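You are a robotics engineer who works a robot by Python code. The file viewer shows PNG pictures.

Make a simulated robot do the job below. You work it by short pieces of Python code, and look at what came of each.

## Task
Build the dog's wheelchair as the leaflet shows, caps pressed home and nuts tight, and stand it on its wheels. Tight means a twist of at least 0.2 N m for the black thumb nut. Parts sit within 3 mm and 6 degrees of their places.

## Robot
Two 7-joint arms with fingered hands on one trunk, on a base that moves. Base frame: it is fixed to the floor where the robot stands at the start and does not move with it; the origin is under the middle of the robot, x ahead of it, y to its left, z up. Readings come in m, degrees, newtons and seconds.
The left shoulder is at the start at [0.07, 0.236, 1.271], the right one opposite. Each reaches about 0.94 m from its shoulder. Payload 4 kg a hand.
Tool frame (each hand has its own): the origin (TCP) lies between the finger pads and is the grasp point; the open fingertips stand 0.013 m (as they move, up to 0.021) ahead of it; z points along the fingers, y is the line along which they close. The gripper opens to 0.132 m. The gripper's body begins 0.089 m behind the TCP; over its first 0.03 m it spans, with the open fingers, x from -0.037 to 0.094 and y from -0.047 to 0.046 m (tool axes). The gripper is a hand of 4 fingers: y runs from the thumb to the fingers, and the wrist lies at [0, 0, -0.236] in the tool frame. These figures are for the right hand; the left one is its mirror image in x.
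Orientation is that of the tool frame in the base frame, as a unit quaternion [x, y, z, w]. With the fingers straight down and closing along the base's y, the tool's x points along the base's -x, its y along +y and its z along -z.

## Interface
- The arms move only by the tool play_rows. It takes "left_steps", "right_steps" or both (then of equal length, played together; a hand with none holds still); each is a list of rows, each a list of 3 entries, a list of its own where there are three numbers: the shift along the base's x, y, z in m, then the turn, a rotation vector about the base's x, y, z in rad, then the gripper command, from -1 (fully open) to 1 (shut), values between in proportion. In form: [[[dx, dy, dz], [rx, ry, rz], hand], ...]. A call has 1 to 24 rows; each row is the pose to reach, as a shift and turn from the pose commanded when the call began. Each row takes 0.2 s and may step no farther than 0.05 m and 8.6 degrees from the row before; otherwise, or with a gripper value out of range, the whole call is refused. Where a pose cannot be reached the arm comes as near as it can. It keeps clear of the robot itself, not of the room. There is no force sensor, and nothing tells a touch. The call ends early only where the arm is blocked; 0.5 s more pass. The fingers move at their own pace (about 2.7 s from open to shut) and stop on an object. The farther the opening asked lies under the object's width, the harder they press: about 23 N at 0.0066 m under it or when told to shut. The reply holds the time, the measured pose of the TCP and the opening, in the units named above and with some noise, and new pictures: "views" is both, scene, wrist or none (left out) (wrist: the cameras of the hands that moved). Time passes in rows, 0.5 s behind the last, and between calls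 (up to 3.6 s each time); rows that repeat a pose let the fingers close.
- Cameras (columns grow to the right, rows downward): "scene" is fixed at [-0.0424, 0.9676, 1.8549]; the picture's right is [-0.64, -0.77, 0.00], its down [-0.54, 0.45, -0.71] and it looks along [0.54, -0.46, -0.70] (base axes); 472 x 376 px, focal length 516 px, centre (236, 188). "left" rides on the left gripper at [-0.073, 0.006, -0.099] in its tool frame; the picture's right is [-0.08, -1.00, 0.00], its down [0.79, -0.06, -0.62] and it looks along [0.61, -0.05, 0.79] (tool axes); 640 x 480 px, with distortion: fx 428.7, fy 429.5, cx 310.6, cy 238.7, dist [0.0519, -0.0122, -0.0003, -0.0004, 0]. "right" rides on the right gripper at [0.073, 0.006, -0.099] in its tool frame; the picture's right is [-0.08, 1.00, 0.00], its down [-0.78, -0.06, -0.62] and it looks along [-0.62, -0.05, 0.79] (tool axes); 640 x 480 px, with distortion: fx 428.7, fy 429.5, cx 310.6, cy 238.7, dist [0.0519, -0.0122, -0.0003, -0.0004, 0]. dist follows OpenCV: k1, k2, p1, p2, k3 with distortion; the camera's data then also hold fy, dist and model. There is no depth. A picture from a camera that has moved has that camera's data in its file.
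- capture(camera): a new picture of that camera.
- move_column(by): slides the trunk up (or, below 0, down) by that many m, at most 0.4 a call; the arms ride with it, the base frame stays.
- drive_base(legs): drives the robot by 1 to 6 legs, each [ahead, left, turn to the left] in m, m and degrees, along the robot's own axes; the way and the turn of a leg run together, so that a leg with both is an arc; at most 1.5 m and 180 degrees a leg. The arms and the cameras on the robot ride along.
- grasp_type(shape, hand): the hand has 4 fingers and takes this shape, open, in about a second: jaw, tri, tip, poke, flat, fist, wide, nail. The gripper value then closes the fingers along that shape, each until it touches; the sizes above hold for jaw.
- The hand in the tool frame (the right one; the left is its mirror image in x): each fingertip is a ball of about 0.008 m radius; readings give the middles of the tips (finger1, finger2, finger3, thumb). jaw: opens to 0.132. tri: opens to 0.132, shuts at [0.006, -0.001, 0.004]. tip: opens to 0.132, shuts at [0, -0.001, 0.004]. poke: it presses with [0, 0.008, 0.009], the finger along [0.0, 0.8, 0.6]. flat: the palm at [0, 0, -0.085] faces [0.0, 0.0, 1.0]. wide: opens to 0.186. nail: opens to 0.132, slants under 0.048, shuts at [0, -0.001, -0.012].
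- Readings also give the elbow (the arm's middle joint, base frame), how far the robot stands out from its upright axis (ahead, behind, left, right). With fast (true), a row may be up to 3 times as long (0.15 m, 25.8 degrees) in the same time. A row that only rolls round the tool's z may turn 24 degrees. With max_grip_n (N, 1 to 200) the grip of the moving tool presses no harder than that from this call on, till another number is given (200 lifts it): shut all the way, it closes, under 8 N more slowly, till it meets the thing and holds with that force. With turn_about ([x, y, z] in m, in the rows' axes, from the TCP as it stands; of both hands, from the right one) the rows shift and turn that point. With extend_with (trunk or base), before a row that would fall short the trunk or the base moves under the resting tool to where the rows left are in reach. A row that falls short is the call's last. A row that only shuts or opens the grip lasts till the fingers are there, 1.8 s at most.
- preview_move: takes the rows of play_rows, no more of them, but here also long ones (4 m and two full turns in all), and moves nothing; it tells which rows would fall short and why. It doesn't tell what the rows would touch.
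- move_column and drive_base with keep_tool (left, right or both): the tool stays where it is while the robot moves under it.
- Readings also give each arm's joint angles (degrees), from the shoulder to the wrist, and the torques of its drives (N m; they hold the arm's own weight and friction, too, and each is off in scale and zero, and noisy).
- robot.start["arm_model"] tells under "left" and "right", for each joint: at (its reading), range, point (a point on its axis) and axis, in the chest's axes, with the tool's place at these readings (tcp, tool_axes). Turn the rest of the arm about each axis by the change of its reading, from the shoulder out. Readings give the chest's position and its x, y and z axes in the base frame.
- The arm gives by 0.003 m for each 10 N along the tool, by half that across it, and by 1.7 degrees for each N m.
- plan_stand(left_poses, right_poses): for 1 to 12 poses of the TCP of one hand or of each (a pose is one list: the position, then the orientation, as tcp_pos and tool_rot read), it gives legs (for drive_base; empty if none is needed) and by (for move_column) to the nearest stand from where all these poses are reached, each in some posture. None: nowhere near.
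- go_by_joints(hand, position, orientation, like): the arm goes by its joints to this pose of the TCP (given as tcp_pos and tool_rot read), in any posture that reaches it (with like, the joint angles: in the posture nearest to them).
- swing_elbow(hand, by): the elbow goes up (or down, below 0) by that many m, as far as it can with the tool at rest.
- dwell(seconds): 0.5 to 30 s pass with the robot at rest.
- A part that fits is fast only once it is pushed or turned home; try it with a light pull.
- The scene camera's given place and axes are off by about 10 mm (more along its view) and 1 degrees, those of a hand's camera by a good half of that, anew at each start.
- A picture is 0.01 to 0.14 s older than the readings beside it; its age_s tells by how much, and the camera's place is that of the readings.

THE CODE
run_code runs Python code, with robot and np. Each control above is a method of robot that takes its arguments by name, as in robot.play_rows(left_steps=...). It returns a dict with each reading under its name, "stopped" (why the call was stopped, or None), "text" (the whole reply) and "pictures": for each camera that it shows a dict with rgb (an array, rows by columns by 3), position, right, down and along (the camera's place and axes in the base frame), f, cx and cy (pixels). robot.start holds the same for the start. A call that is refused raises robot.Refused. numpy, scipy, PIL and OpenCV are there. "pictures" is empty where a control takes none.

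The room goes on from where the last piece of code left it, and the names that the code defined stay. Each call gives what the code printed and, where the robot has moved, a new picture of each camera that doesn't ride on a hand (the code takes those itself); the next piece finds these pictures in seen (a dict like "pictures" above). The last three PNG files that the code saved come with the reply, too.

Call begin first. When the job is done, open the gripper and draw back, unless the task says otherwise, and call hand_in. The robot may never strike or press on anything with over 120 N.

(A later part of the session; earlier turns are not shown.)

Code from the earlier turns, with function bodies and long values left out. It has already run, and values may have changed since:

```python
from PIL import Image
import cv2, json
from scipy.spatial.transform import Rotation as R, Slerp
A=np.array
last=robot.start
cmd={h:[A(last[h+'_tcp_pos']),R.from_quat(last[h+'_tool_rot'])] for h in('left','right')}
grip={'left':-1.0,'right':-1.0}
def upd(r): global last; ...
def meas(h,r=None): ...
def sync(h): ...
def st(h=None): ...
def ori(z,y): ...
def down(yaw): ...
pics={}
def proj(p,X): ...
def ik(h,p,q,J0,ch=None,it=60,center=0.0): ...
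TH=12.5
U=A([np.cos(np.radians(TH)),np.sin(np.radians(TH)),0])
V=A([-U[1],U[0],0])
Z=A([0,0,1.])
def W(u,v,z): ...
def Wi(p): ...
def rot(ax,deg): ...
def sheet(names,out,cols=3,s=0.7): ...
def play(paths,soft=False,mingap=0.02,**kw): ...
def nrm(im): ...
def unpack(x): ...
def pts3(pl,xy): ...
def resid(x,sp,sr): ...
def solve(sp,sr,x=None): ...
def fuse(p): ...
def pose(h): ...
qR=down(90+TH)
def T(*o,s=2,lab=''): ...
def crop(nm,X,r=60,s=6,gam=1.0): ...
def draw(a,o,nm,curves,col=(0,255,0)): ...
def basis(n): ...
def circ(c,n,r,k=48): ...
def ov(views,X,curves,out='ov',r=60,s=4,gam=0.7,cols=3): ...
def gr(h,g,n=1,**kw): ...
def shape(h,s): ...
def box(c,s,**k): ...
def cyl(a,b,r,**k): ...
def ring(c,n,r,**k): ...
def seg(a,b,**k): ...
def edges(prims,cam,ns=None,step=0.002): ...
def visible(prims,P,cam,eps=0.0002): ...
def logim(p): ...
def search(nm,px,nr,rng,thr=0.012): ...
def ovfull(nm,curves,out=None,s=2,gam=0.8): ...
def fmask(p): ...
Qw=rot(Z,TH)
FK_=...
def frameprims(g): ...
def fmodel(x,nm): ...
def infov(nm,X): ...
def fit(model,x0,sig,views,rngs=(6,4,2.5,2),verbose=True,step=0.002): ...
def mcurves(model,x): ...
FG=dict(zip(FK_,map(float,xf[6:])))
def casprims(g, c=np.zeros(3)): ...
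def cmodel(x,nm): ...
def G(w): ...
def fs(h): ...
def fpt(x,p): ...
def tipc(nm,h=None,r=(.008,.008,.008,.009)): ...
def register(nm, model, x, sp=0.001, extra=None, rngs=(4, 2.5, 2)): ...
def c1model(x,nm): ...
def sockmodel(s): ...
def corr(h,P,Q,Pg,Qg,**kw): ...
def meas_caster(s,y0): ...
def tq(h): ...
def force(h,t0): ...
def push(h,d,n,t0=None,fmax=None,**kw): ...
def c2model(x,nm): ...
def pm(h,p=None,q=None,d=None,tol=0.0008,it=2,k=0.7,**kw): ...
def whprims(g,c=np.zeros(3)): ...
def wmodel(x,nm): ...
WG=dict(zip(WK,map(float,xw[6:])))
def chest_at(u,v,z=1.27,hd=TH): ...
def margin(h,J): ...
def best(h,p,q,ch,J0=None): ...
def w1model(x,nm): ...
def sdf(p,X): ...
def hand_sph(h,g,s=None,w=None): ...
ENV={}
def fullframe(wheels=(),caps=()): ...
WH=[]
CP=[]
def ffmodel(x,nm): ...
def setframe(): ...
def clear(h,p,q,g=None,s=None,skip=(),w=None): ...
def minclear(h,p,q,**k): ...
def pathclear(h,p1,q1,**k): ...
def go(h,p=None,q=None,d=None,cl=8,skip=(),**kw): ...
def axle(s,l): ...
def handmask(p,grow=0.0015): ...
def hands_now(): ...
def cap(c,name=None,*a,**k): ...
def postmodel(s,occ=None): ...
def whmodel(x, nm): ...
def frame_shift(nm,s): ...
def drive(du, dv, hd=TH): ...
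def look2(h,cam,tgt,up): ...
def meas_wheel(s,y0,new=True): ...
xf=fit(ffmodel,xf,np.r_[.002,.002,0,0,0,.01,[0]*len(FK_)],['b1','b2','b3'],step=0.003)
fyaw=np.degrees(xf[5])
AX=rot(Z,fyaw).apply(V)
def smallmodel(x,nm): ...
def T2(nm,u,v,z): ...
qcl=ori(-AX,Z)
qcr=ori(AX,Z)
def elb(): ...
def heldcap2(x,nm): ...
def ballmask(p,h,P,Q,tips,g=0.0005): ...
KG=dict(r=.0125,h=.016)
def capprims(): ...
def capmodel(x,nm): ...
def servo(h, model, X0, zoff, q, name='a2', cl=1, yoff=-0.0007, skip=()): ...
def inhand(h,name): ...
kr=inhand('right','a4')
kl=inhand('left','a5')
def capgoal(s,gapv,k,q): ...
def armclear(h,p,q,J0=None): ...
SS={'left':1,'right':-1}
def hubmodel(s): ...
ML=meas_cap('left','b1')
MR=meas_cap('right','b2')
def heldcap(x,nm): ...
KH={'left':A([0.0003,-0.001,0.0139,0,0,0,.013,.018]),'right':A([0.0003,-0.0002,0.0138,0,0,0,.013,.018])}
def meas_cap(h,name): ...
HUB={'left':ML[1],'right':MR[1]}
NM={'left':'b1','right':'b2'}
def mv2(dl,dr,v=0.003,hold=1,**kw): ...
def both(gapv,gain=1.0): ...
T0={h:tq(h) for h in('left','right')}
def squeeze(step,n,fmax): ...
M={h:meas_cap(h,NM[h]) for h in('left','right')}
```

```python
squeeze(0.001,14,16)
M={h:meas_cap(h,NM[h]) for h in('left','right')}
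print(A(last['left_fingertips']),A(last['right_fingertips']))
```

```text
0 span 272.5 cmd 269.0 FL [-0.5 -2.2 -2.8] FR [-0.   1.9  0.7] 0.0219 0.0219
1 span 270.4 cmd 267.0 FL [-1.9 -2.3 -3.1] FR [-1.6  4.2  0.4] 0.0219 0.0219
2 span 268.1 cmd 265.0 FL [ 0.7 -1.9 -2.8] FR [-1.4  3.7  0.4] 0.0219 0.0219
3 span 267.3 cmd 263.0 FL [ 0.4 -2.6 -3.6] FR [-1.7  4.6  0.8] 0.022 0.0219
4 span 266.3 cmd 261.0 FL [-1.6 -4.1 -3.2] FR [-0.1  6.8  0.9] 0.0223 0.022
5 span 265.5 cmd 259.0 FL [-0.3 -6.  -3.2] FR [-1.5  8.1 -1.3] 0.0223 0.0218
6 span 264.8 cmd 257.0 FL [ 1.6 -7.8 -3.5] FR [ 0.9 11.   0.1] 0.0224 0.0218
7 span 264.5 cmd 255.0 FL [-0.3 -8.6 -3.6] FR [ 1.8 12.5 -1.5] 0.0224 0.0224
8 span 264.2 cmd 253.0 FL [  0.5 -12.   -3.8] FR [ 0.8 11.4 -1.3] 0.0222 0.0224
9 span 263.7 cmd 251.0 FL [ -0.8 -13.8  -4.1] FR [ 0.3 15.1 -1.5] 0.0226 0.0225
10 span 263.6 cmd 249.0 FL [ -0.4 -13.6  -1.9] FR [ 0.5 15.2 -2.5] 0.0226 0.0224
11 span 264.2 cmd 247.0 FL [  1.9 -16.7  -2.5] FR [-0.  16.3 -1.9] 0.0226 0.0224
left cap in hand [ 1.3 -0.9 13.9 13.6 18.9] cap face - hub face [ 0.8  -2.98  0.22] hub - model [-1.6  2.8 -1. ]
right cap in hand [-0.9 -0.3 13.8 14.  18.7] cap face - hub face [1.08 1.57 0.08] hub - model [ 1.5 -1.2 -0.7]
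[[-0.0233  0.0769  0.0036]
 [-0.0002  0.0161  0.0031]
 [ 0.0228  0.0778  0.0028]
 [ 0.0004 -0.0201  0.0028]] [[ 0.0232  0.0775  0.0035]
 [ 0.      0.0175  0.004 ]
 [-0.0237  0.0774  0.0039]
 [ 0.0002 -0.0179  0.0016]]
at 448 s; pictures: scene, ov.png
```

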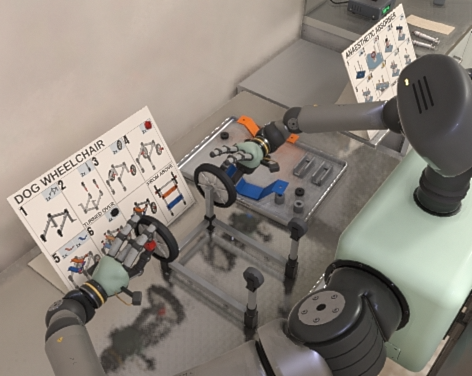

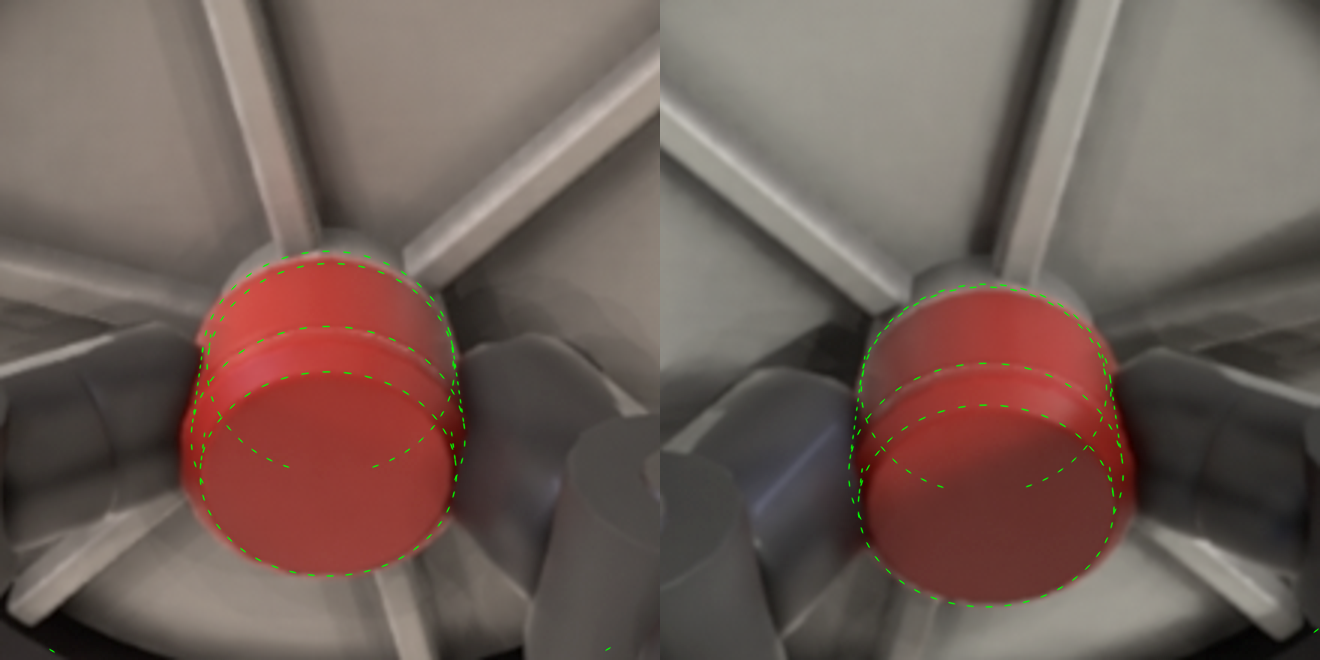

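```python
squeeze(0.001,3,20)
print('release');squeeze(-0.003,3,99)
cap('left','p0',sv=False);cap('right','p1',sv=False)
for i in range(9):
    squeeze(-0.001,1,99)
    if (force('left',T0['left'])[1]-force('right',T0['right'])[1])/2>4.5 or (pose('left')[0]-pose('right')[0])@AX>0.274:break
cap('left','p2',sv=False);cap('right','p3',sv=False)
Image.fromarray(np.vstack([np.hstack([crop(n,(310,180),90,3.0.__int__())[0] for n in r_]) for r_ in(('p0','p1'),('p2','p3'))])).save('ov.png')
```

```text
0 span 263.8 cmd 245.0 FL [ -0.  -17.2  -2.4] FR [ 1.6 17.8 -1.7] 0.0226 0.0225
STOPPED far from aim
time: 449.1
left_tcp_pos: [0.6321, 0.6512, 0.9386]
left_tool_rot: [0.704, 0.08, 0.081, 0.701]
left_gripper_width: 0.0232
left_shape: tip
left_fingertips: [[-0.0233, 0.0769, 0.0036], [-0.0002, 0.0161, 0.0031], [0.0228, 0.0778, 0.0028], [-0.0002, -0.0187, 0.002]]
left_joint angles: [57.3, 52.9, -84.2, 78.9, -7.7, 63.5, 54.7]
left_joint torques: [17.43, -5.77, 8.1, 8.65, 1.08, 0.06, 0.0]
left_elbow: [0.2622, 0.9431, 1.1006]
right_tcp_pos: [0.6937, 0.3943, 0.9383]
right_tool_rot: [-0.077, 0.702, 0.704, -0.075]
right_gripper_width: 0.0225
right_shape: tip
right_fingertips: [[0.0232, 0.0775, 0.0035]
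left t 449.1 p [0.6321 0.6512 0.9386] dp [-1.7544  8.8809 -1.1056] dr [ 0.25 -0.05  0.23] w 0.0232 J [57.3, 52.9, -84.2, 78.9, -7.7, 63.5, 54.7]
right t 449.1 p [0.6937 0.3943 0.9383] dp [  5.1548 -11.2559   0.2019] dr [ 0.18 -0.14 -0.5 ] w 0.0225 J [51.7, 50.8, -71.0, 75.8, -27.4, 63.8, 41.5]
Traceback (most recent call last):
  File "code90", line 2, in <module>
    squeeze(0.001,3,20)
    ~~~~~~~^^^^^^^^^^^^
  File "code88", line 6, in squeeze
    mv2(-AX*step,AX*step,hold=0)
    ~~~^^^^^^^^^^^^^^^^^^^^^^^^^
  File "code87", line 24, in mv2
    return play(P,**kw)
  File "code20", line 21, in play
    if not ok and not soft: raise Stop('move failed')
                            ^^^^^^^^^^^^^^^^^^^^^^^^^
Stop: move failed
at 449 s; pictures: scene
```

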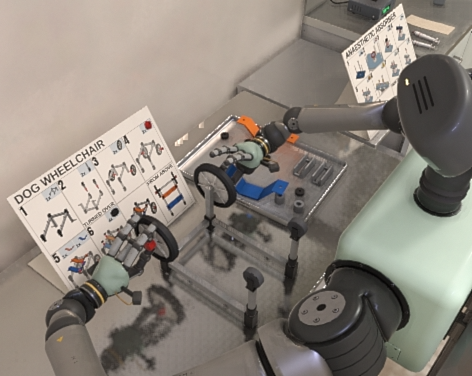

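```python
cmd['left']=[meas('left')[0]-A([-1.7544,8.8809,-1.1056])/1000,qcl];cmd['right']=[meas('right')[0]-A([5.1548,-11.2559,0.2019])/1000,qcr]
print({h:force(h,T0[h]).round(1) for h in T0})
print('release');squeeze(-0.003,3,99)
cap('left','p0',sv=False);cap('right','p1',sv=False)
for i in range(9):
    squeeze(-0.001,1,99)
    if (force('left',T0['left'])[1]-force('right',T0['right'])[1])/2>4.5 or (pose('left')[0]-pose('right')[0])@AX>0.274:break
cap('left','p2',sv=False);cap('right','p3',sv=False)
Image.fromarray(np.vstack([np.hstack([crop(n,(310,180),90,3)[0] for n in r_]) for r_ in(('p0','p1'),('p2','p3'))])).save('ov.png')
```

```text
{'left': array([  2.6, -19.8,  -2.2]), 'right': array([ 0.4, 18.6, -0.6])}
release
0 span 263.6 cmd 249.0 FL [  0.7 -14.6  -2.5] FR [ 0.9 15.6 -0.4] 0.0236 0.0225
1 span 264.4 cmd 255.0 FL [-1.2 -9.9 -1.9] FR [-1.2  9.1 -1.8] 0.0236 0.0225
2 span 264.8 cmd 261.0 FL [-0.5 -5.3 -3.2] FR [ 0.6  5.2 -1.3] 0.0235 0.0222
0 span 265.0 cmd 263.0 FL [ 0.2 -2.8 -1.6] FR [-1.5  2.4 -1.4] 0.0235 0.0222
0 span 265.3 cmd 265.0 FL [-2.4  0.7 -1. ] FR [-2.6 -1.2 -2. ] 0.0231 0.0218
0 span 265.7 cmd 267.0 FL [-0.6  4.6 -0.2] FR [-1.8 -1.9 -2. ] 0.023 0.0223
0 span 265.7 cmd 269.0 FL [ 0.1  4.3 -0.2] FR [-1.9 -2.4 -2.1] 0.023 0.0219
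0 span 267.3 cmd 271.0 FL [ 0.1  6.5 -0.2] FR [-3.  -5.6 -0.7] 0.0228 0.0216
at 453 s; pictures: scene, ov.png
```

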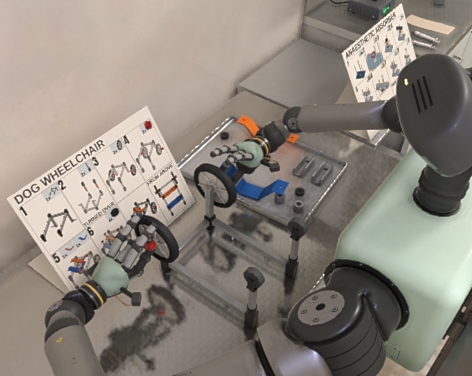

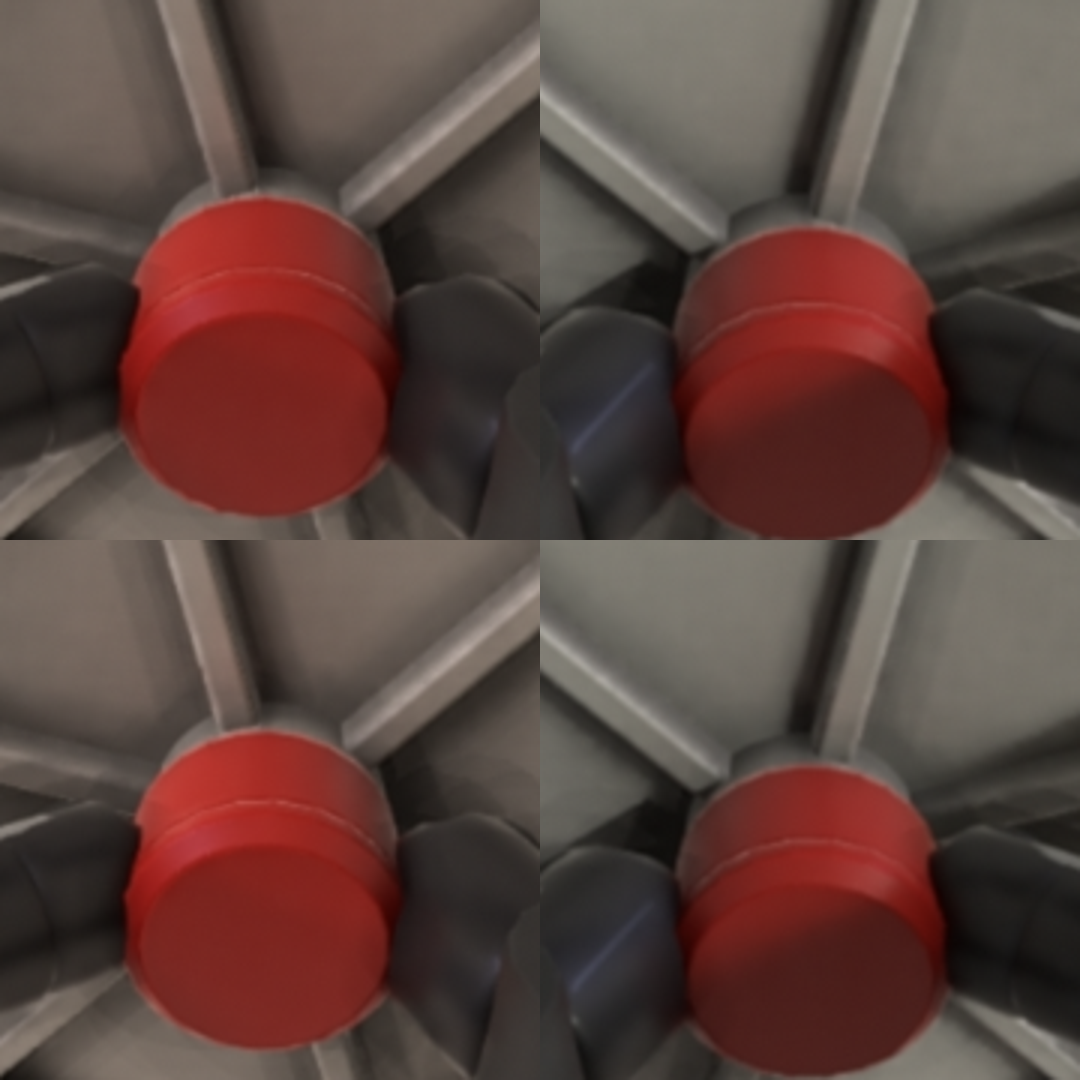

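```python
squeeze(-0.001,3,99)
cap('left','p2',sv=False);cap('right','p3',sv=False)
Image.fromarray(np.vstack([np.hstack([crop(n,(310,180),90,3)[0] for n in r_]) for r_ in(('p0','p1'),('p2','p3'))])).save('ov.png')
```

```text
0 span 272.0 cmd 273.0 FL [0.2 0.  0.2] FR [ 0.2 -2.3 -0.8] 0.0228 0.0216
1 span 274.5 cmd 275.0 FL [-0.1 -0.1  0.4] FR [ 1.5 -2.   0.4] 0.0228 0.0216
2 span 277.3 cmd 277.0 FL [-1.1  0.6 -0. ] FR [ 0.4 -2.8 -0.3] 0.0228 0.0216
at 455 s; pictures: scene, ov.png
```

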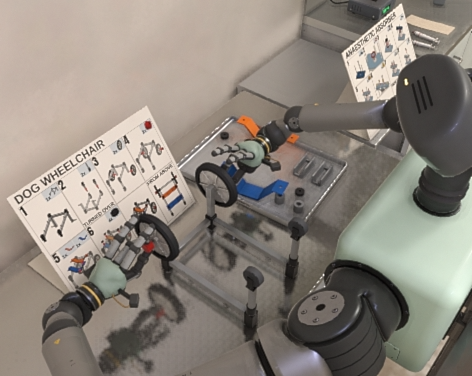

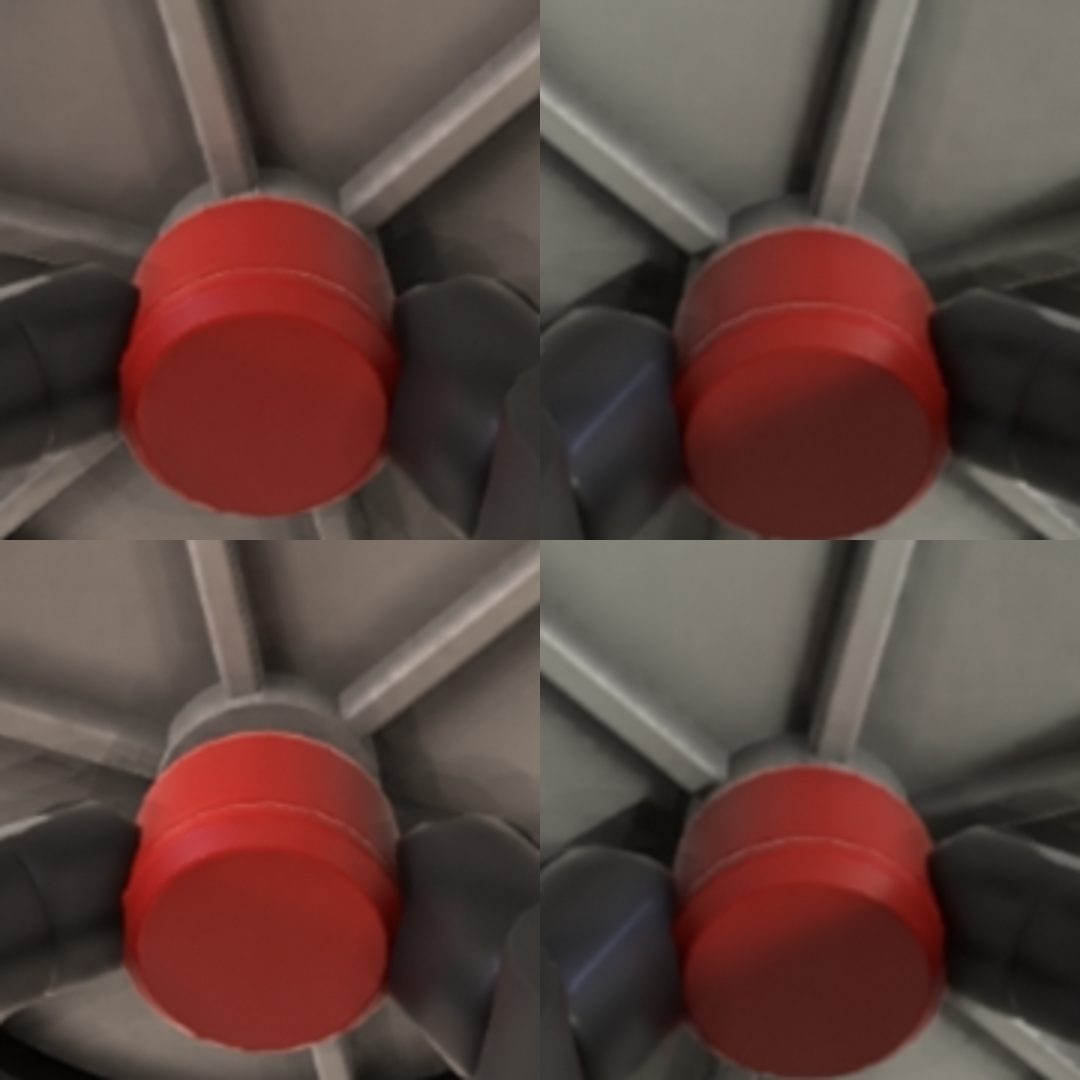

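```python
LAG=[0.012,5]
def _play(paths,quiet=False,**kw):
    n=len(next(iter(paths.values())));r=None
    for i in range(0,n,24):
        a={}
        for h,P in paths.items():
            p0,q0=cmd[h]
            a[h+'_steps']=[[list(map(float,p-p0)),list(map(float,(q*q0.inv()).as_rotvec())),float(g)] for p,q,g in P[i:i+24]]
        r=upd(robot.play_rows(**a,**kw))
        for h,P in paths.items():
            p,q,g=P[i:i+24][-1];cmd[h]=[A(p),q];grip[h]=g
        bad=r['stopped']
        for h in paths:
            pm_,qm=meas(h)
            if np.linalg.norm(pm_-cmd[h][0])>LAG[0] or np.degrees((qm*cmd[h][1].inv()).magnitude())>LAG[1]: bad=bad or 'far from aim'
        if bad:
            print('STOPPED',bad)
            for h in paths:
                st(h)
                if r['stopped']:sync(h)
            return False
    return True
LAG[0]=0.018
squeeze(0.001,18,19)
print(A(last['left_fingertips']),A(last['right_fingertips']))
cap('left','p2',sv=False);cap('right','p3',sv=False)
Image.fromarray(np.vstack([np.hstack([crop(n,(310,180),90,3)[0] for n in r_]) for r_ in(('p0','p1'),('p2','p3'))])).save('ov.png')
```

```text
0 span 276.1 cmd 275.0 FL [-0.7  0.  -0.3] FR [ 1.5 -1.3 -1. ] 0.0228 0.0216
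1 span 276.1 cmd 273.0 FL [-1.4 -1.3 -0.4] FR [-0.7 -0.8 -0.6] 0.0228 0.0216
2 span 272.6 cmd 271.0 FL [-1.3 -1.3 -0.5] FR [ 2.1  0.8 -0.8] 0.0229 0.0216
3 span 270.2 cmd 269.0 FL [-1.2  0.8  0.3] FR [-0.1  2.1 -0.4] 0.0229 0.0216
4 span 269.9 cmd 267.0 FL [-1.   0.8  0.4] FR [-0.2  3.1 -0.7] 0.0229 0.0216
5 span 268.6 cmd 265.0 FL [ 0.1 -0.8  0.3] FR [-1.6  1.6 -0.1] 0.0229 0.0216
6 span 266.2 cmd 263.0 FL [-0.1 -0.3  0.3] FR [-0.5  2.4  0.1] 0.0229 0.0216
7 span 265.5 cmd 261.0 FL [-0.5 -0.6  3. ] FR [ 0.1  4.1 -1.1] 0.0228 0.0217
8 span 264.5 cmd 259.0 FL [ 1.1 -3.2  2.2] FR [-0.3  4.2 -1.7] 0.0228 0.0217
9 span 263.1 cmd 257.0 FL [-1.1 -5.1  1.9] FR [1.9 6.5 0.1] 0.0228 0.0217
10 span 262.8 cmd 255.0 FL [ 1.4 -8.   1.5] FR [ 0.5  7.3 -0.2] 0.0229 0.0217
11 span 262.9 cmd 253.0 FL [ 0.9 -8.4  1.8] FR [ 1.5  9.5 -0.1] 0.0229 0.0217
12 span 262.5 cmd 251.0 FL [  0.3 -12.7   0.7] FR [0.4 9.  0. ] 0.0228 0.0217
13 span 262.2 cmd 249.0 FL [ -0.2 -13.1   1. ] FR [-0.1 11.5  0.1] 0.0231 0.0218
14 span 262.1 cmd 247.0 FL [  0.7 -14.4   1.3] FR [-0.8 13.  -0.9] 0.0231 0.0218
15 span 261.8 cmd 245.0 FL [ -0.8 -15.6   1.2] FR [-0.3 15.9 -0.8] 0.0231 0.0219
16 span 261.6 cmd 243.0 FL [  0.7 -17.7   1.3] FR [ 2.2 17.3 -1.1] 0.0234 0.0219
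17 span 260.8 cmd 241.0 FL [  0.7 -19.5   1.1] FR [ 1.1 20.5 -1. ] 0.0235 0.0221
[[-0.0233  0.0769  0.0036]
 [ 0.0007  0.0157  0.0029]
 [ 0.0228  0.0778  0.0028]
 [ 0.001  -0.0185  0.002 ]] [[ 0.0232  0.0775  0.0035]
 [-0.0004  0.0163  0.004 ]
 [-0.0237  0.0774  0.0039]
 [-0.0001 -0.0185  0.0026]]
at 465 s; pictures: scene, ov.png
```

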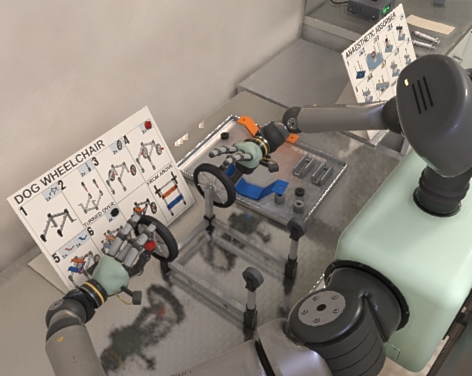

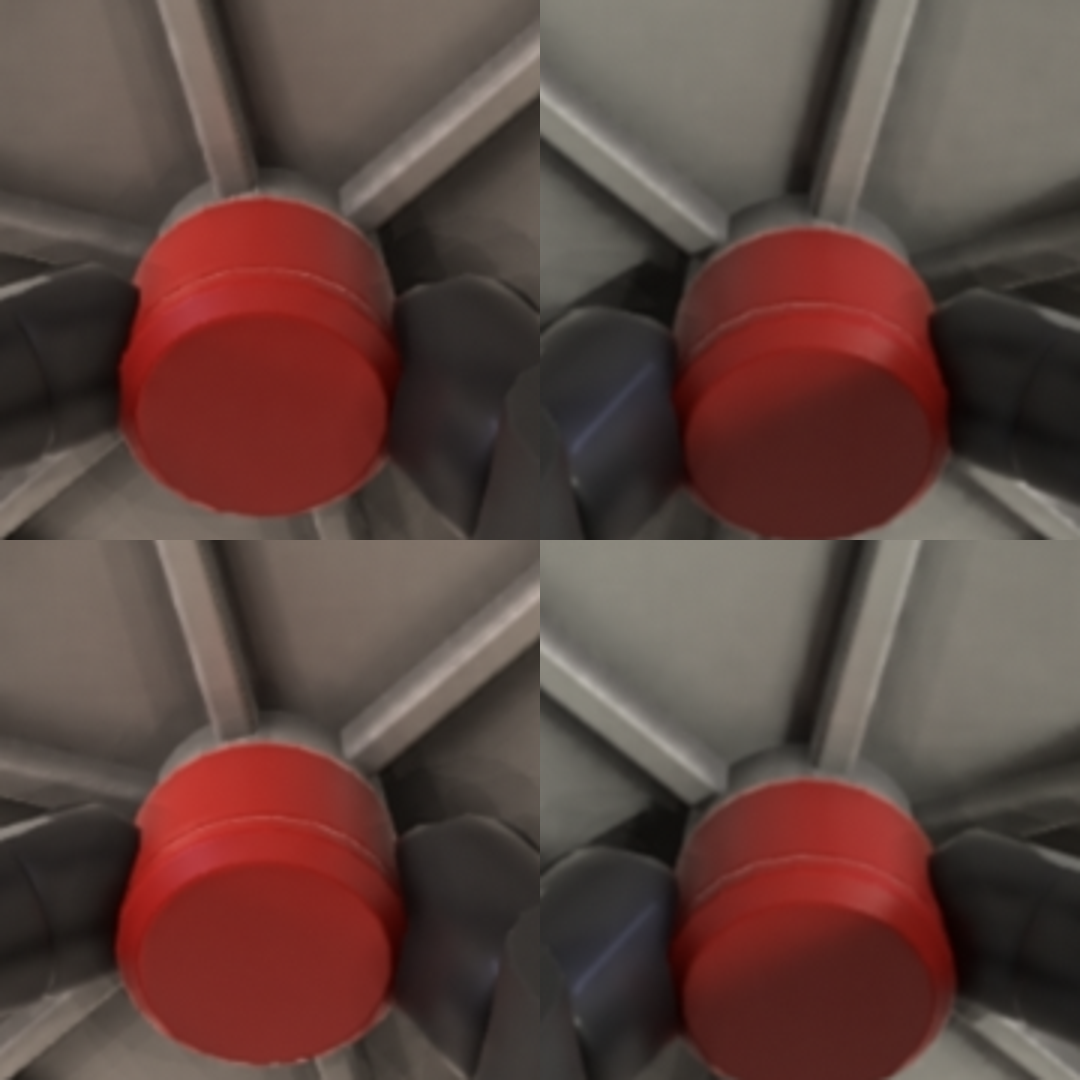

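```python
squeeze(-0.0035,3,99)
squeeze(-0.001,2,99)
cap('left','p2',sv=False);cap('right','p3',sv=False)
Image.fromarray(np.vstack([np.hstack([crop(n,(310,180),90,3)[0] for n in r_]) for r_ in(('p0','p1'),('p2','p3'))])).save('ov.png')
print('press');squeeze(0.002,6,19)
print('ease')
while (cmd['left'][0]-cmd['right'][0])@AX<0.2575: squeeze(-0.002,1,99)
```

```text
0 span 261.7 cmd 248.0 FL [ -1.  -13.4   1.1] FR [-0.9 12.8  0.1] 0.0235 0.0221
1 span 262.8 cmd 255.0 FL [-0.6 -7.5  1.8] FR [-0.9  7.3 -1.3] 0.0235 0.0219
2 span 264.2 cmd 262.0 FL [-0.4 -1.6  1.5] FR [-1.9  0.4  0. ] 0.0234 0.0216
0 span 264.3 cmd 264.0 FL [-0.9  2.6 -0.8] FR [-1.2 -1.8 -0.2] 0.0233 0.0215
1 span 264.5 cmd 266.0 FL [ 1.   4.  -1.5] FR [-1.1 -3.5  0.6] 0.0233 0.0214
press
0 span 264.0 cmd 262.0 FL [-1.6  1.2 -2. ] FR [-1.9 -0.6 -2.1] 0.0233 0.0214
1 span 263.4 cmd 258.0 FL [-1.7 -1.8 -0.7] FR [ 2.2  3.5 -2.7] 0.0233 0.0215
2 span 262.7 cmd 254.0 FL [-0.9 -6.1 -0.9] FR [ 1.4  7.4 -3.2] 0.0233 0.0215
3 span 262.3 cmd 250.0 FL [  1.3 -11.5  -1.8] FR [-0.2 10.1 -1.1] 0.0234 0.0215
4 span 261.5 cmd 246.0 FL [  2.7 -15.4  -2.4] FR [ 1.4 13.9 -3.8] 0.0232 0.0219
5 span 260.2 cmd 242.0 FL [  0.7 -19.   -2.6] FR [ 1.1 18.  -3.5] 0.0236 0.0223
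ease
0 span 259.8 cmd 246.0 FL [  1.6 -13.6  -2.9] FR [-0.9 14.3 -1.5] 0.0236 0.0223
0 span 261.4 cmd 250.0 FL [  1.1 -10.4  -4.1] FR [-2.5  8.5 -0.9] 0.0235 0.0223
0 span 261.5 cmd 254.0 FL [ 0.8 -5.1 -4. ] FR [-1.2  4.7 -0.9] 0.0235 0.0221
0 span 262.4 cmd 258.0 FL [ 0.2 -2.  -1. ] FR [-0.8  3.3 -0.8] 0.023 0.022
at 473 s; pictures: scene, ov.png
```

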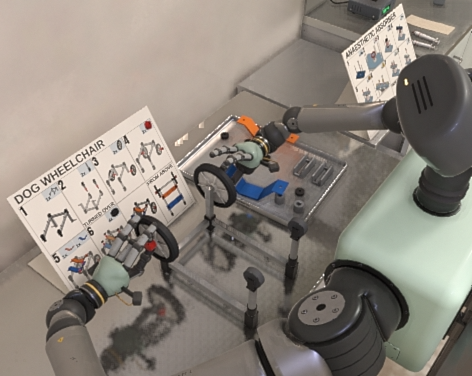

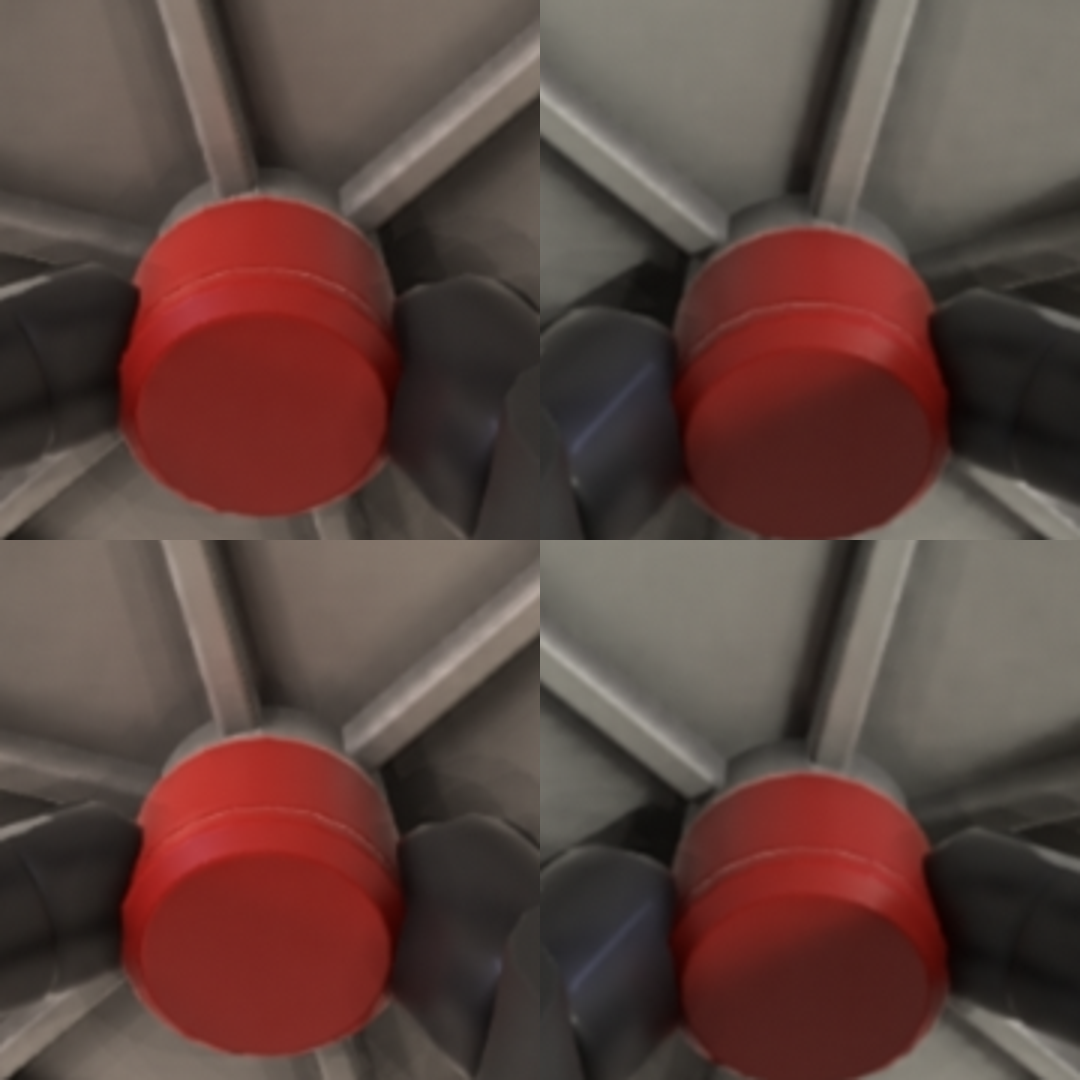

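```python
LAG[0]=0.012
def gr2(g,n=3):
    for i in range(n): play({h:[(cmd[h][0],cmd[h][1],g)] for h in('left','right')})
gr2(G(0.027),2);gr2(G(0.042),2)
mv2(AX*0.05,-AX*0.05,v=0.008)
fs('left');fs('right');CP[:]=[-1,1];KG['h']=0.018;setframe()
cap('left','b1',sv=False);cap('right','b2',sv=False)
go('left',d=W(0,0.03,0.12));go('right',d=W(0,-0.03,0.12))
go('left',W(0.70,0.52,1.12),rot(V,-5)*down(-90+TH),v=0.03,w=6);go('right',W(0.70,0.21,1.12),rot(V,-5)*qR,v=0.03,w=6)
shape('left','jaw');shape('right','jaw')
cap('left','b3',sv=False);cap('right','b4',sv=False)
xf=fit(ffmodel,xf,np.r_[.003,.003,0,0,0,.02,[0]*len(FK_)],['b1','b2','b3','b4'],rngs=(10,6,4,2.5,2),step=0.003);print(xf[:6]);setframe()
fyaw=np.degrees(xf[5]);AX=rot(Z,fyaw).apply(V)
a,o=crop('b3',axle(1,.04),60,6,.8);draw(a,o,'b3',mcurves(ffmodel,xf)('b3'));b,o=crop('b4',axle(-1,.04),60,6,.8);draw(b,o,'b4',mcurves(ffmodel,xf)('b4'));Image.fromarray(np.hstack([a,b])).save('ov.png')
sheet(['b3','b4'],'sheet',2,1.1);st()
```

```text
[('b1', 256, 0.94), ('b2', 265, 1.13), ('b3', 376, 0.54), ('b4', 398, 0.94)]
[0.5054 0.3642 0.8017 0.0003 0.     0.0127]
left t 491.5 p [0.5716 0.6587 1.119 ] dp [ 0.7414 -0.4817 -1.    ] dr [ 0.04 -0.07 -0.08] w 0.1309 J [137.7, 28.7, -117.6, 107.1, -74.4, 33.3, 73.8]
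right t 491.5 p [0.6368 0.3578 1.1212] dp [-1.1549  1.2701  1.2   ] dr [ 0.26  0.07 -0.19] w 0.1321 J [133.3, 32.0, -110.7, 107.1, -81.2, 30.4, 72.0]
at 491 s; pictures: scene, ov.png, sheet.png
```

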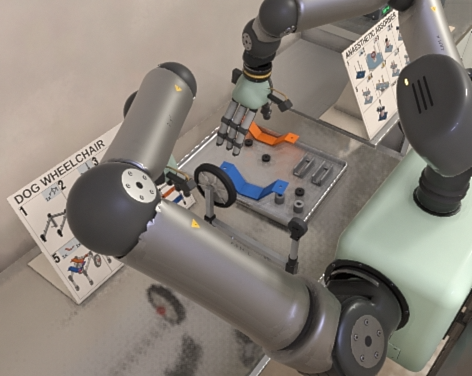

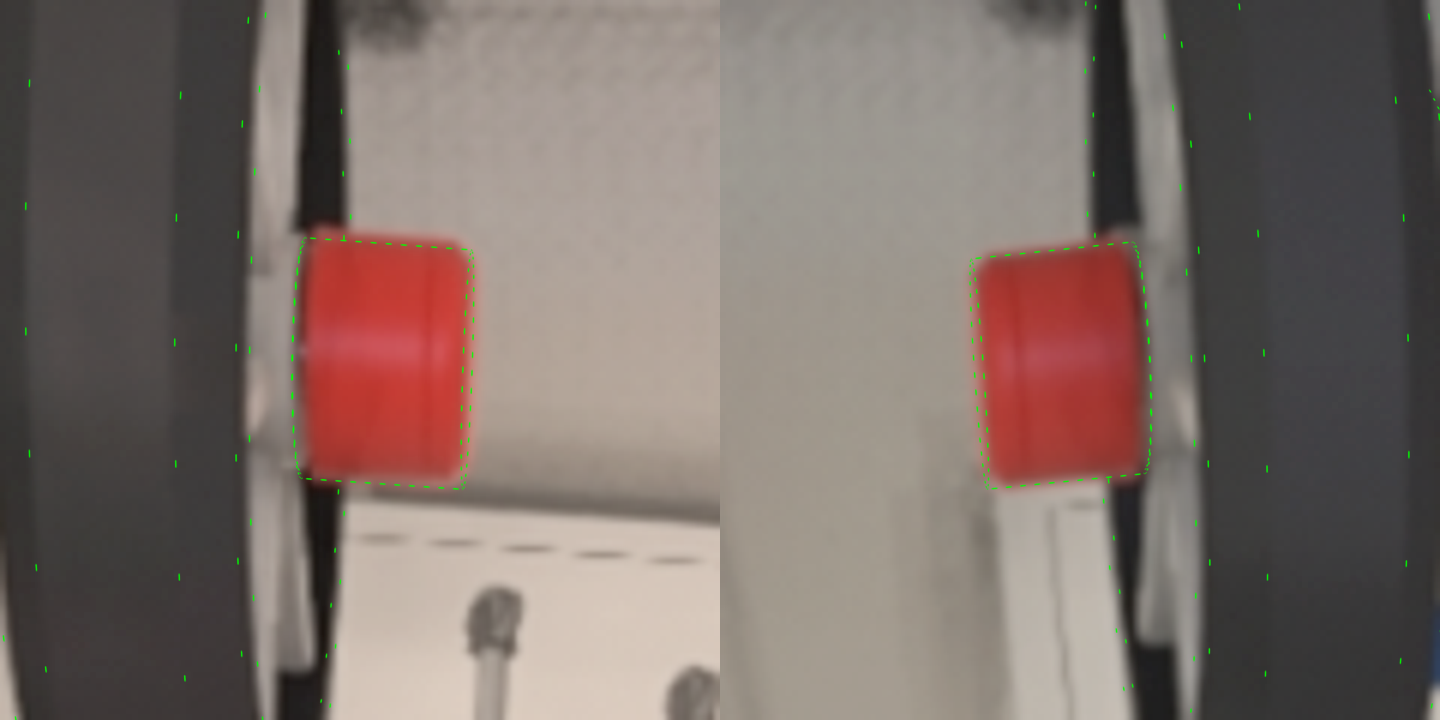

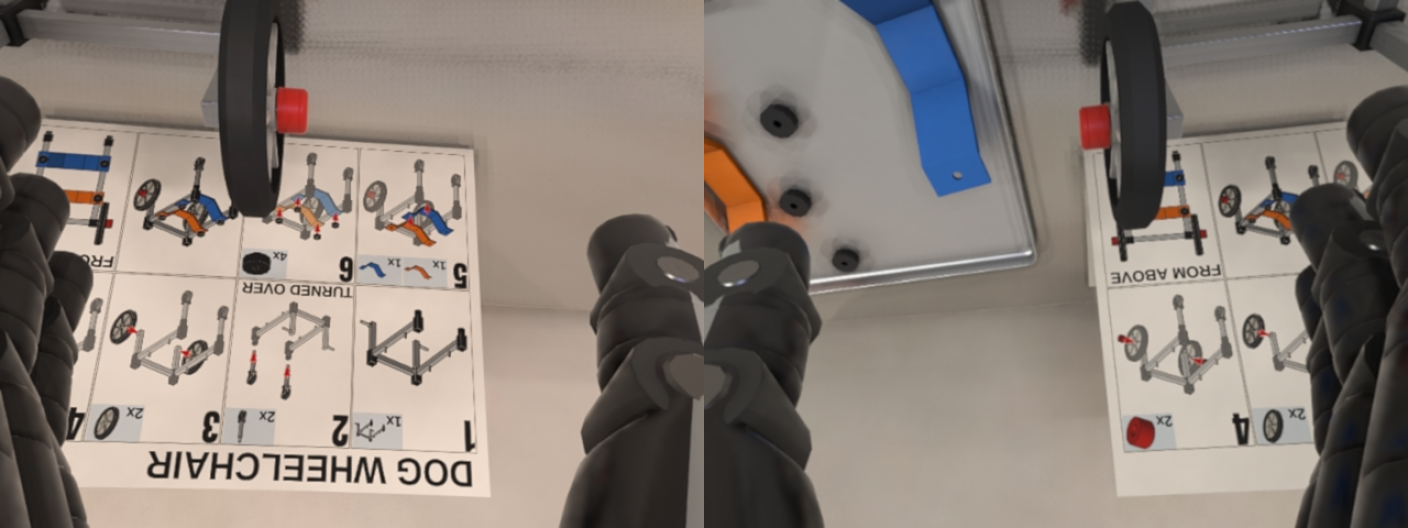

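```python
_,Pf0,Qf0=ffmodel(xf,None)
def fpose(th):
    piv=Pf0+Qf0.apply([FG['L']+.011,0,0]);d=rot(AX,th);return piv+d.apply(Pf0-piv),d*Qf0
RZ=FG['railz'];B_=FG['B']
def Gtop(PQ,back=0): 
    P,Q=PQ;q=ori([0,0,-1],[0,1,0]);return P+Q.apply(A([0.082,B_,RZ-0.001])-q.apply([0,-0.0005,0.0045+back])),Q*q
def Gside(h,PQ,back=0,tl=8):
    P,Q=PQ;s=SS[h];t=np.radians(tl);q=ori([0,-s*np.cos(t),-np.sin(t)],[0,0,1]);return P+Q.apply(A([0.15,s*B_,RZ])-q.apply([0,-0.0005,0.0040+back])),Q*q
def airpose(th,u=0.64,z=1.07):
    Q=rot(AX,th)*Qf0;c=Pf0+Qf0.apply([0.15,0,RZ]);c=W(u,Wi(c)[1],z);return c-Q.apply([0.15,0,RZ]),Q
def setfp(PQ): ENV['frame']=(fullframe(WH,CP),*PQ)
for cu in(0.12,0.17):
  ch=chest_at(cu,0.364,1.22);print('base u',cu)
  J=A([120,20,-120,100,-60,25,-110.])
  for th in(0,12,25):
    setfp(fpose(th));p,q=Gtop(fpose(th));J,e=ik('left',p,q,J,ch,center=.5);print('top',th,round(e,4),J.round(),minclear('left',p,q,g=G(.03),s='jaw'))
  for h in('right','left'):
    J=A([55,50,-75,75,-25,65,60.]);setfp(fpose(25));p,q=Gside(h,fpose(25));J,e=ik(h,p,q,J,ch,center=.5)
    print(h,'side',round(e,4),J.round(),{k:round(v*1000) for k,v in clear(h,p,q,g=G(.03),s='jaw').items() if v<.04})
    for th in(25,-20,-65,-110,-150,-180):
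        p,q=Gside(h,airpose(th));J,e=ik(h,p,q,J,ch,center=.5);print('  air',th,round(e,4),J.round())
    p,q=Gside(h,airpose(-180,0.64,0.972));J,e=ik(h,p,q,J,ch,center=.5);print('  down',round(e,4),J.round(),minclear(h,p,q,g=G(.03),s='jaw',skip=('frame',)))
setframe()
```

```text
base u 0.12
top 0 0.0 [  98.   23. -113.  106.  -69.    1.  -97.] ('frame', np.float64(7.0))
top 12 0.0 [ 104.   18. -118.   95.  -68.   23. -104.] ('frame', np.float64(7.0))
top 25 0.0 [ 111.    6. -133.   77.  -65.   52. -114.] ('frame', np.float64(7.0))
right side 0.0 [ 54.  42. -73.  69. -42.  58.  54.] {'table': 28, 'tray': 20, 'blue': 15, 'frame': 7, 'stands': 36}
  air 25 0.0 [ 55.  56. -54.  99. -42.  48.  79.]
  air -20 0.0 [ 50.  60. -52. 106. -34.  41.  39.]
  air -65 0.0 [ 42.  61. -47. 109. -27.  38.  -4.]
  air -110 0.0 [ 37.  60. -46. 108. -21.  41. -49.]
  air -150 0.0 [ 42.  59. -55. 104. -14.  48. -88.]
  air -180 0.0 [  54.   60.  -71.  100.   -4.   54. -112.]
  down 0.0 [  54.   54.  -85.   90.    7.   59. -116.] ('stands', np.float64(65.6))
left side 0.0 [ 52.  44. -71.  71. -42.  57.  54.] {'table': 29, 'frame': 7}
  air 25 0.0 [ 52.  58. -52. 101. -41.  47.  79.]
  air -20 0.0 [ 48.  61. -50. 107. -33.  40.  40.]
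  air -65 0.0 [ 40.  63. -46. 111. -26.  37.  -4.]
  air -110 0.0 [ 35.  61. -45. 109. -20.  40. -49.]
  air -150 0.0 [ 40.  61. -54. 105. -13.  47. -87.]
  air -180 0.0 [  51.   61.  -69.  102.   -3.   53. -112.]
  down 0.0 [  52.   56.  -84.   91.    7.   58. -117.] ('table', np.float64(86.5))
base u 0.17
top 0 0.0 [  98.   24. -113.  116.  -69.   -2.  -89.] ('frame', np.float64(7.0))
top 12 0.0 [ 104.   22. -116.  106.  -68.   19.  -96.] ('frame', np.float64(7.0))
top 25 0.0 [ 110.   14. -125.   91.  -67.   43. -107.] ('frame', np.float64(7.0))
right side 0.0 [ 46.  48. -66.  82. -41.  52.  55.] {'table': 28, 'tray': 20, 'blue': 15, 'frame': 7, 'stands': 36}
  air 25 0.0 [ 45.  61. -46. 111. -39.  44.  82.]
  air -20 0.0 [ 41.  65. -45. 116. -31.  38.  41.]
  air -65 0.0 [ 33.  67. -42. 119. -23.  35.  -3.]
  air -110 0.0 [ 29.  66. -42. 118. -17.  38. -48.]
  air -150 0.0 [ 33.  64. -50. 114. -12.  45. -88.]
  air -180 0.0 [  44.   65.  -63.  110.   -6.   50. -115.]
  down 0.0 [  46.   60.  -79.  100.    1.   56. -123.] ('stands', np.float64(65.6))
left side 0.0 [ 44.  50. -64.  83. -40.  51.  55.] {'table': 29, 'frame': 7}
  air 25 0.0 [ 42.  63. -44. 112. -39.  44.  82.]
  air -20 0.0 [ 38.  67. -43. 118. -30.  37.  42.]
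  air -65 0.0 [ 30.  69. -40. 120. -21.  34.  -2.]
  air -110 0.0 [ 26.  67. -41. 119. -15.  38. -48.]
  air -150 0.0 [ 31.  66. -48. 115. -10.  44. -88.]
  air -180 0.0 [  42.   66.  -61.  111.   -5.   50. -115.]
  down 0.0 [  44.   61.  -77.  101.    2.   55. -123.] ('table', np.float64(86.5))
at 491 s; pictures: none, as the robot has not moved
```

```python
drive(0.13,0.364)
go('right',W(0.62,0.10,1.10),rot(U,35)*down(110+TH),v=0.03,w=6)
p,q=Gtop(fpose(0),0.20)
go('left',W(0.62,0.52,1.10),down(180+TH));go('left',p,q)
gr('left',G(0.034))
p,q=Gtop(fpose(0),0.03)
print(pathclear('left',p,q),armclear('left',p,q))
pm('left',p,q,v=0.02)
cap('left','a1',sv=False);ovfull('a1',mcurves(ffmodel,xf)('a1')+tipc('a1'))
```

```text
stopped None base [0.1319 0.3706] 12.7
('frame', np.float64(16.8)) ('frame', 75, array([0.51, 0.65, 1.37]), array([0.57, 0.45, 1.18]))
left at [0.5863 0.4511 0.8673] err [-0.   0.4 -0.2] [-0.06 -0.09 -0.18] J [113.3, 16.9, -127.8, 113.4, -53.6, 9.0, -87.7]
at 508 s; pictures: scene, o_a1.png
```

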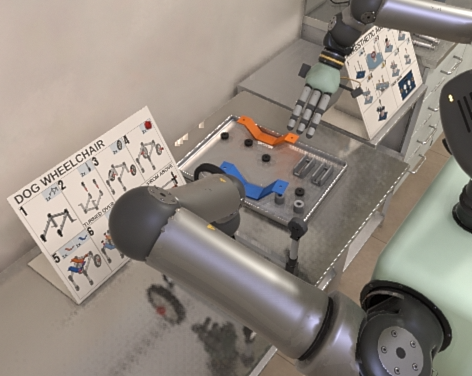

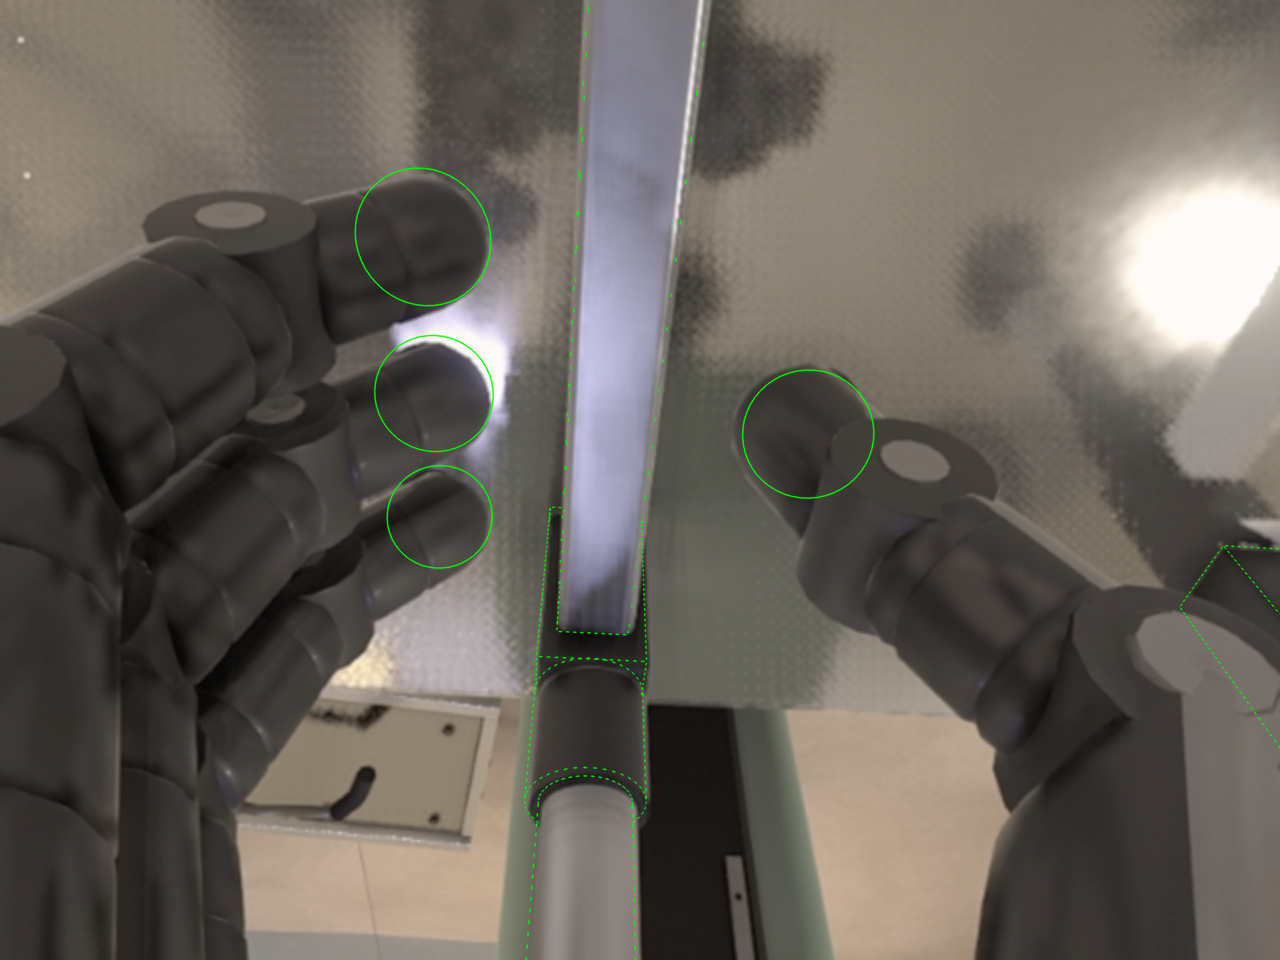

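```python
p,q=Gtop(fpose(0));pm('left',p,q,v=0.01,cl=3,it=1)
gr('left',G(0.017));print(gr('left',G(0.006)),A(last['left_fingertips']))
p,q=Gside('right',fpose(25),0.07);p=p+[0,0,0.05]
print(pathclear('right',p,q),armclear('right',p,q))
go('right',p+[0,0,0.06],q,v=0.025,w=6);go('right',p,q,v=0.02,hold=1)
def follow(hs,fn,th0,th1,step=2.0,**kw):
    # move the hands rigidly with the frame from fn(th0) to fn(th1)
    P0,Q0=fn(th0);n=max(1,int(np.ceil(abs(th1-th0)/step)));paths={}
    for h in hs:
        lp=Q0.inv().apply(cmd[h][0]-P0);lq=Q0.inv()*cmd[h][1];paths[h]=[]
        for i in range(1,n+1):
            P,Q=fn(th0+(th1-th0)*i/n);paths[h].append((P+Q.apply(lp),Q*lq,grip[h]))
        paths[h].append(paths[h][-1])
    play(paths,**kw);setfp(fn(th1))
def pmodel(PQ):
    def m(x,nm): 
        c=PQ[0]+PQ[1].apply([0.15,0,RZ]);d=R.from_rotvec(W(*x[3:6]));return fullframe(WH,CP),c+W(*x[:3])+d.apply(PQ[0]-c),d*PQ[1]
    return m
def refit(PQ,views,sp=.002,sr=.01,rngs=(10,6,4,2.5,2)):
    y=fit(pmodel(PQ),np.zeros(6),[sp]*3+[sr]*3,views,rngs=rngs,step=0.003);print('frame off by',(y[:3]*1000).round(1),np.degrees(y[3:]).round(2));return pmodel(PQ)(y,None)[1:]
def pcurves(PQ): return mcurves(pmodel(PQ),np.zeros(6))
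follow(['left'],fpose,0,8,1.5)
cap('right','b2',sv=False);cap('left','b1',sv=False);print(A(last['left_fingertips']))
PQ=refit(fpose(8),['b2']);ovfull('b2',pcurves(fpose(8)));st()
```

```text
left at [0.5862 0.4513 0.838 ] err [-0.1  0.6  0.6] [-0.1  -0.03 -0.28] J [109.6, 16.1, -129.4, 111.6, -52.2, 5.9, -88.8]
0.0122 [[-0.0234  0.0124  0.0054]
 [-0.0006  0.0131  0.0052]
 [ 0.0231  0.0126  0.0048]
 [-0.0002 -0.0139  0.0039]]
('frame', np.float64(17.1)) ('blue', 81, array([ 0.41, -0.14,  1.14]), array([ 0.65, -0.06,  1.02]))
[[-0.0234  0.0124  0.0054]
 [-0.0006  0.0131  0.0052]
 [ 0.0231  0.0126  0.0048]
 [-0.0002 -0.0139  0.0039]]
[('b2', 846, 0.57)]
frame off by [-0.7  1.1 -0.3] [-0.07 -0.01 -0.04]
left t 518.2 p [0.4818 0.5706 0.8638] dp [0.3804 2.144  1.0782] dr [ 0.22 -0.01 -0.  ] w 0.0119 J [111.2, 15.7, -128.1, 105.0, -54.9, 19.7, -93.4]
right t 518.2 p [0.6253 0.3504 0.9373] dp [ 0.2329 -1.466  -2.3677] dr [-0.1  -0.04  0.04] w 0.1318 J [68.0, 56.3, -94.3, 80.0, -14.7, 66.1, 75.6]
at 518 s; pictures: scene, o_b2.png
```

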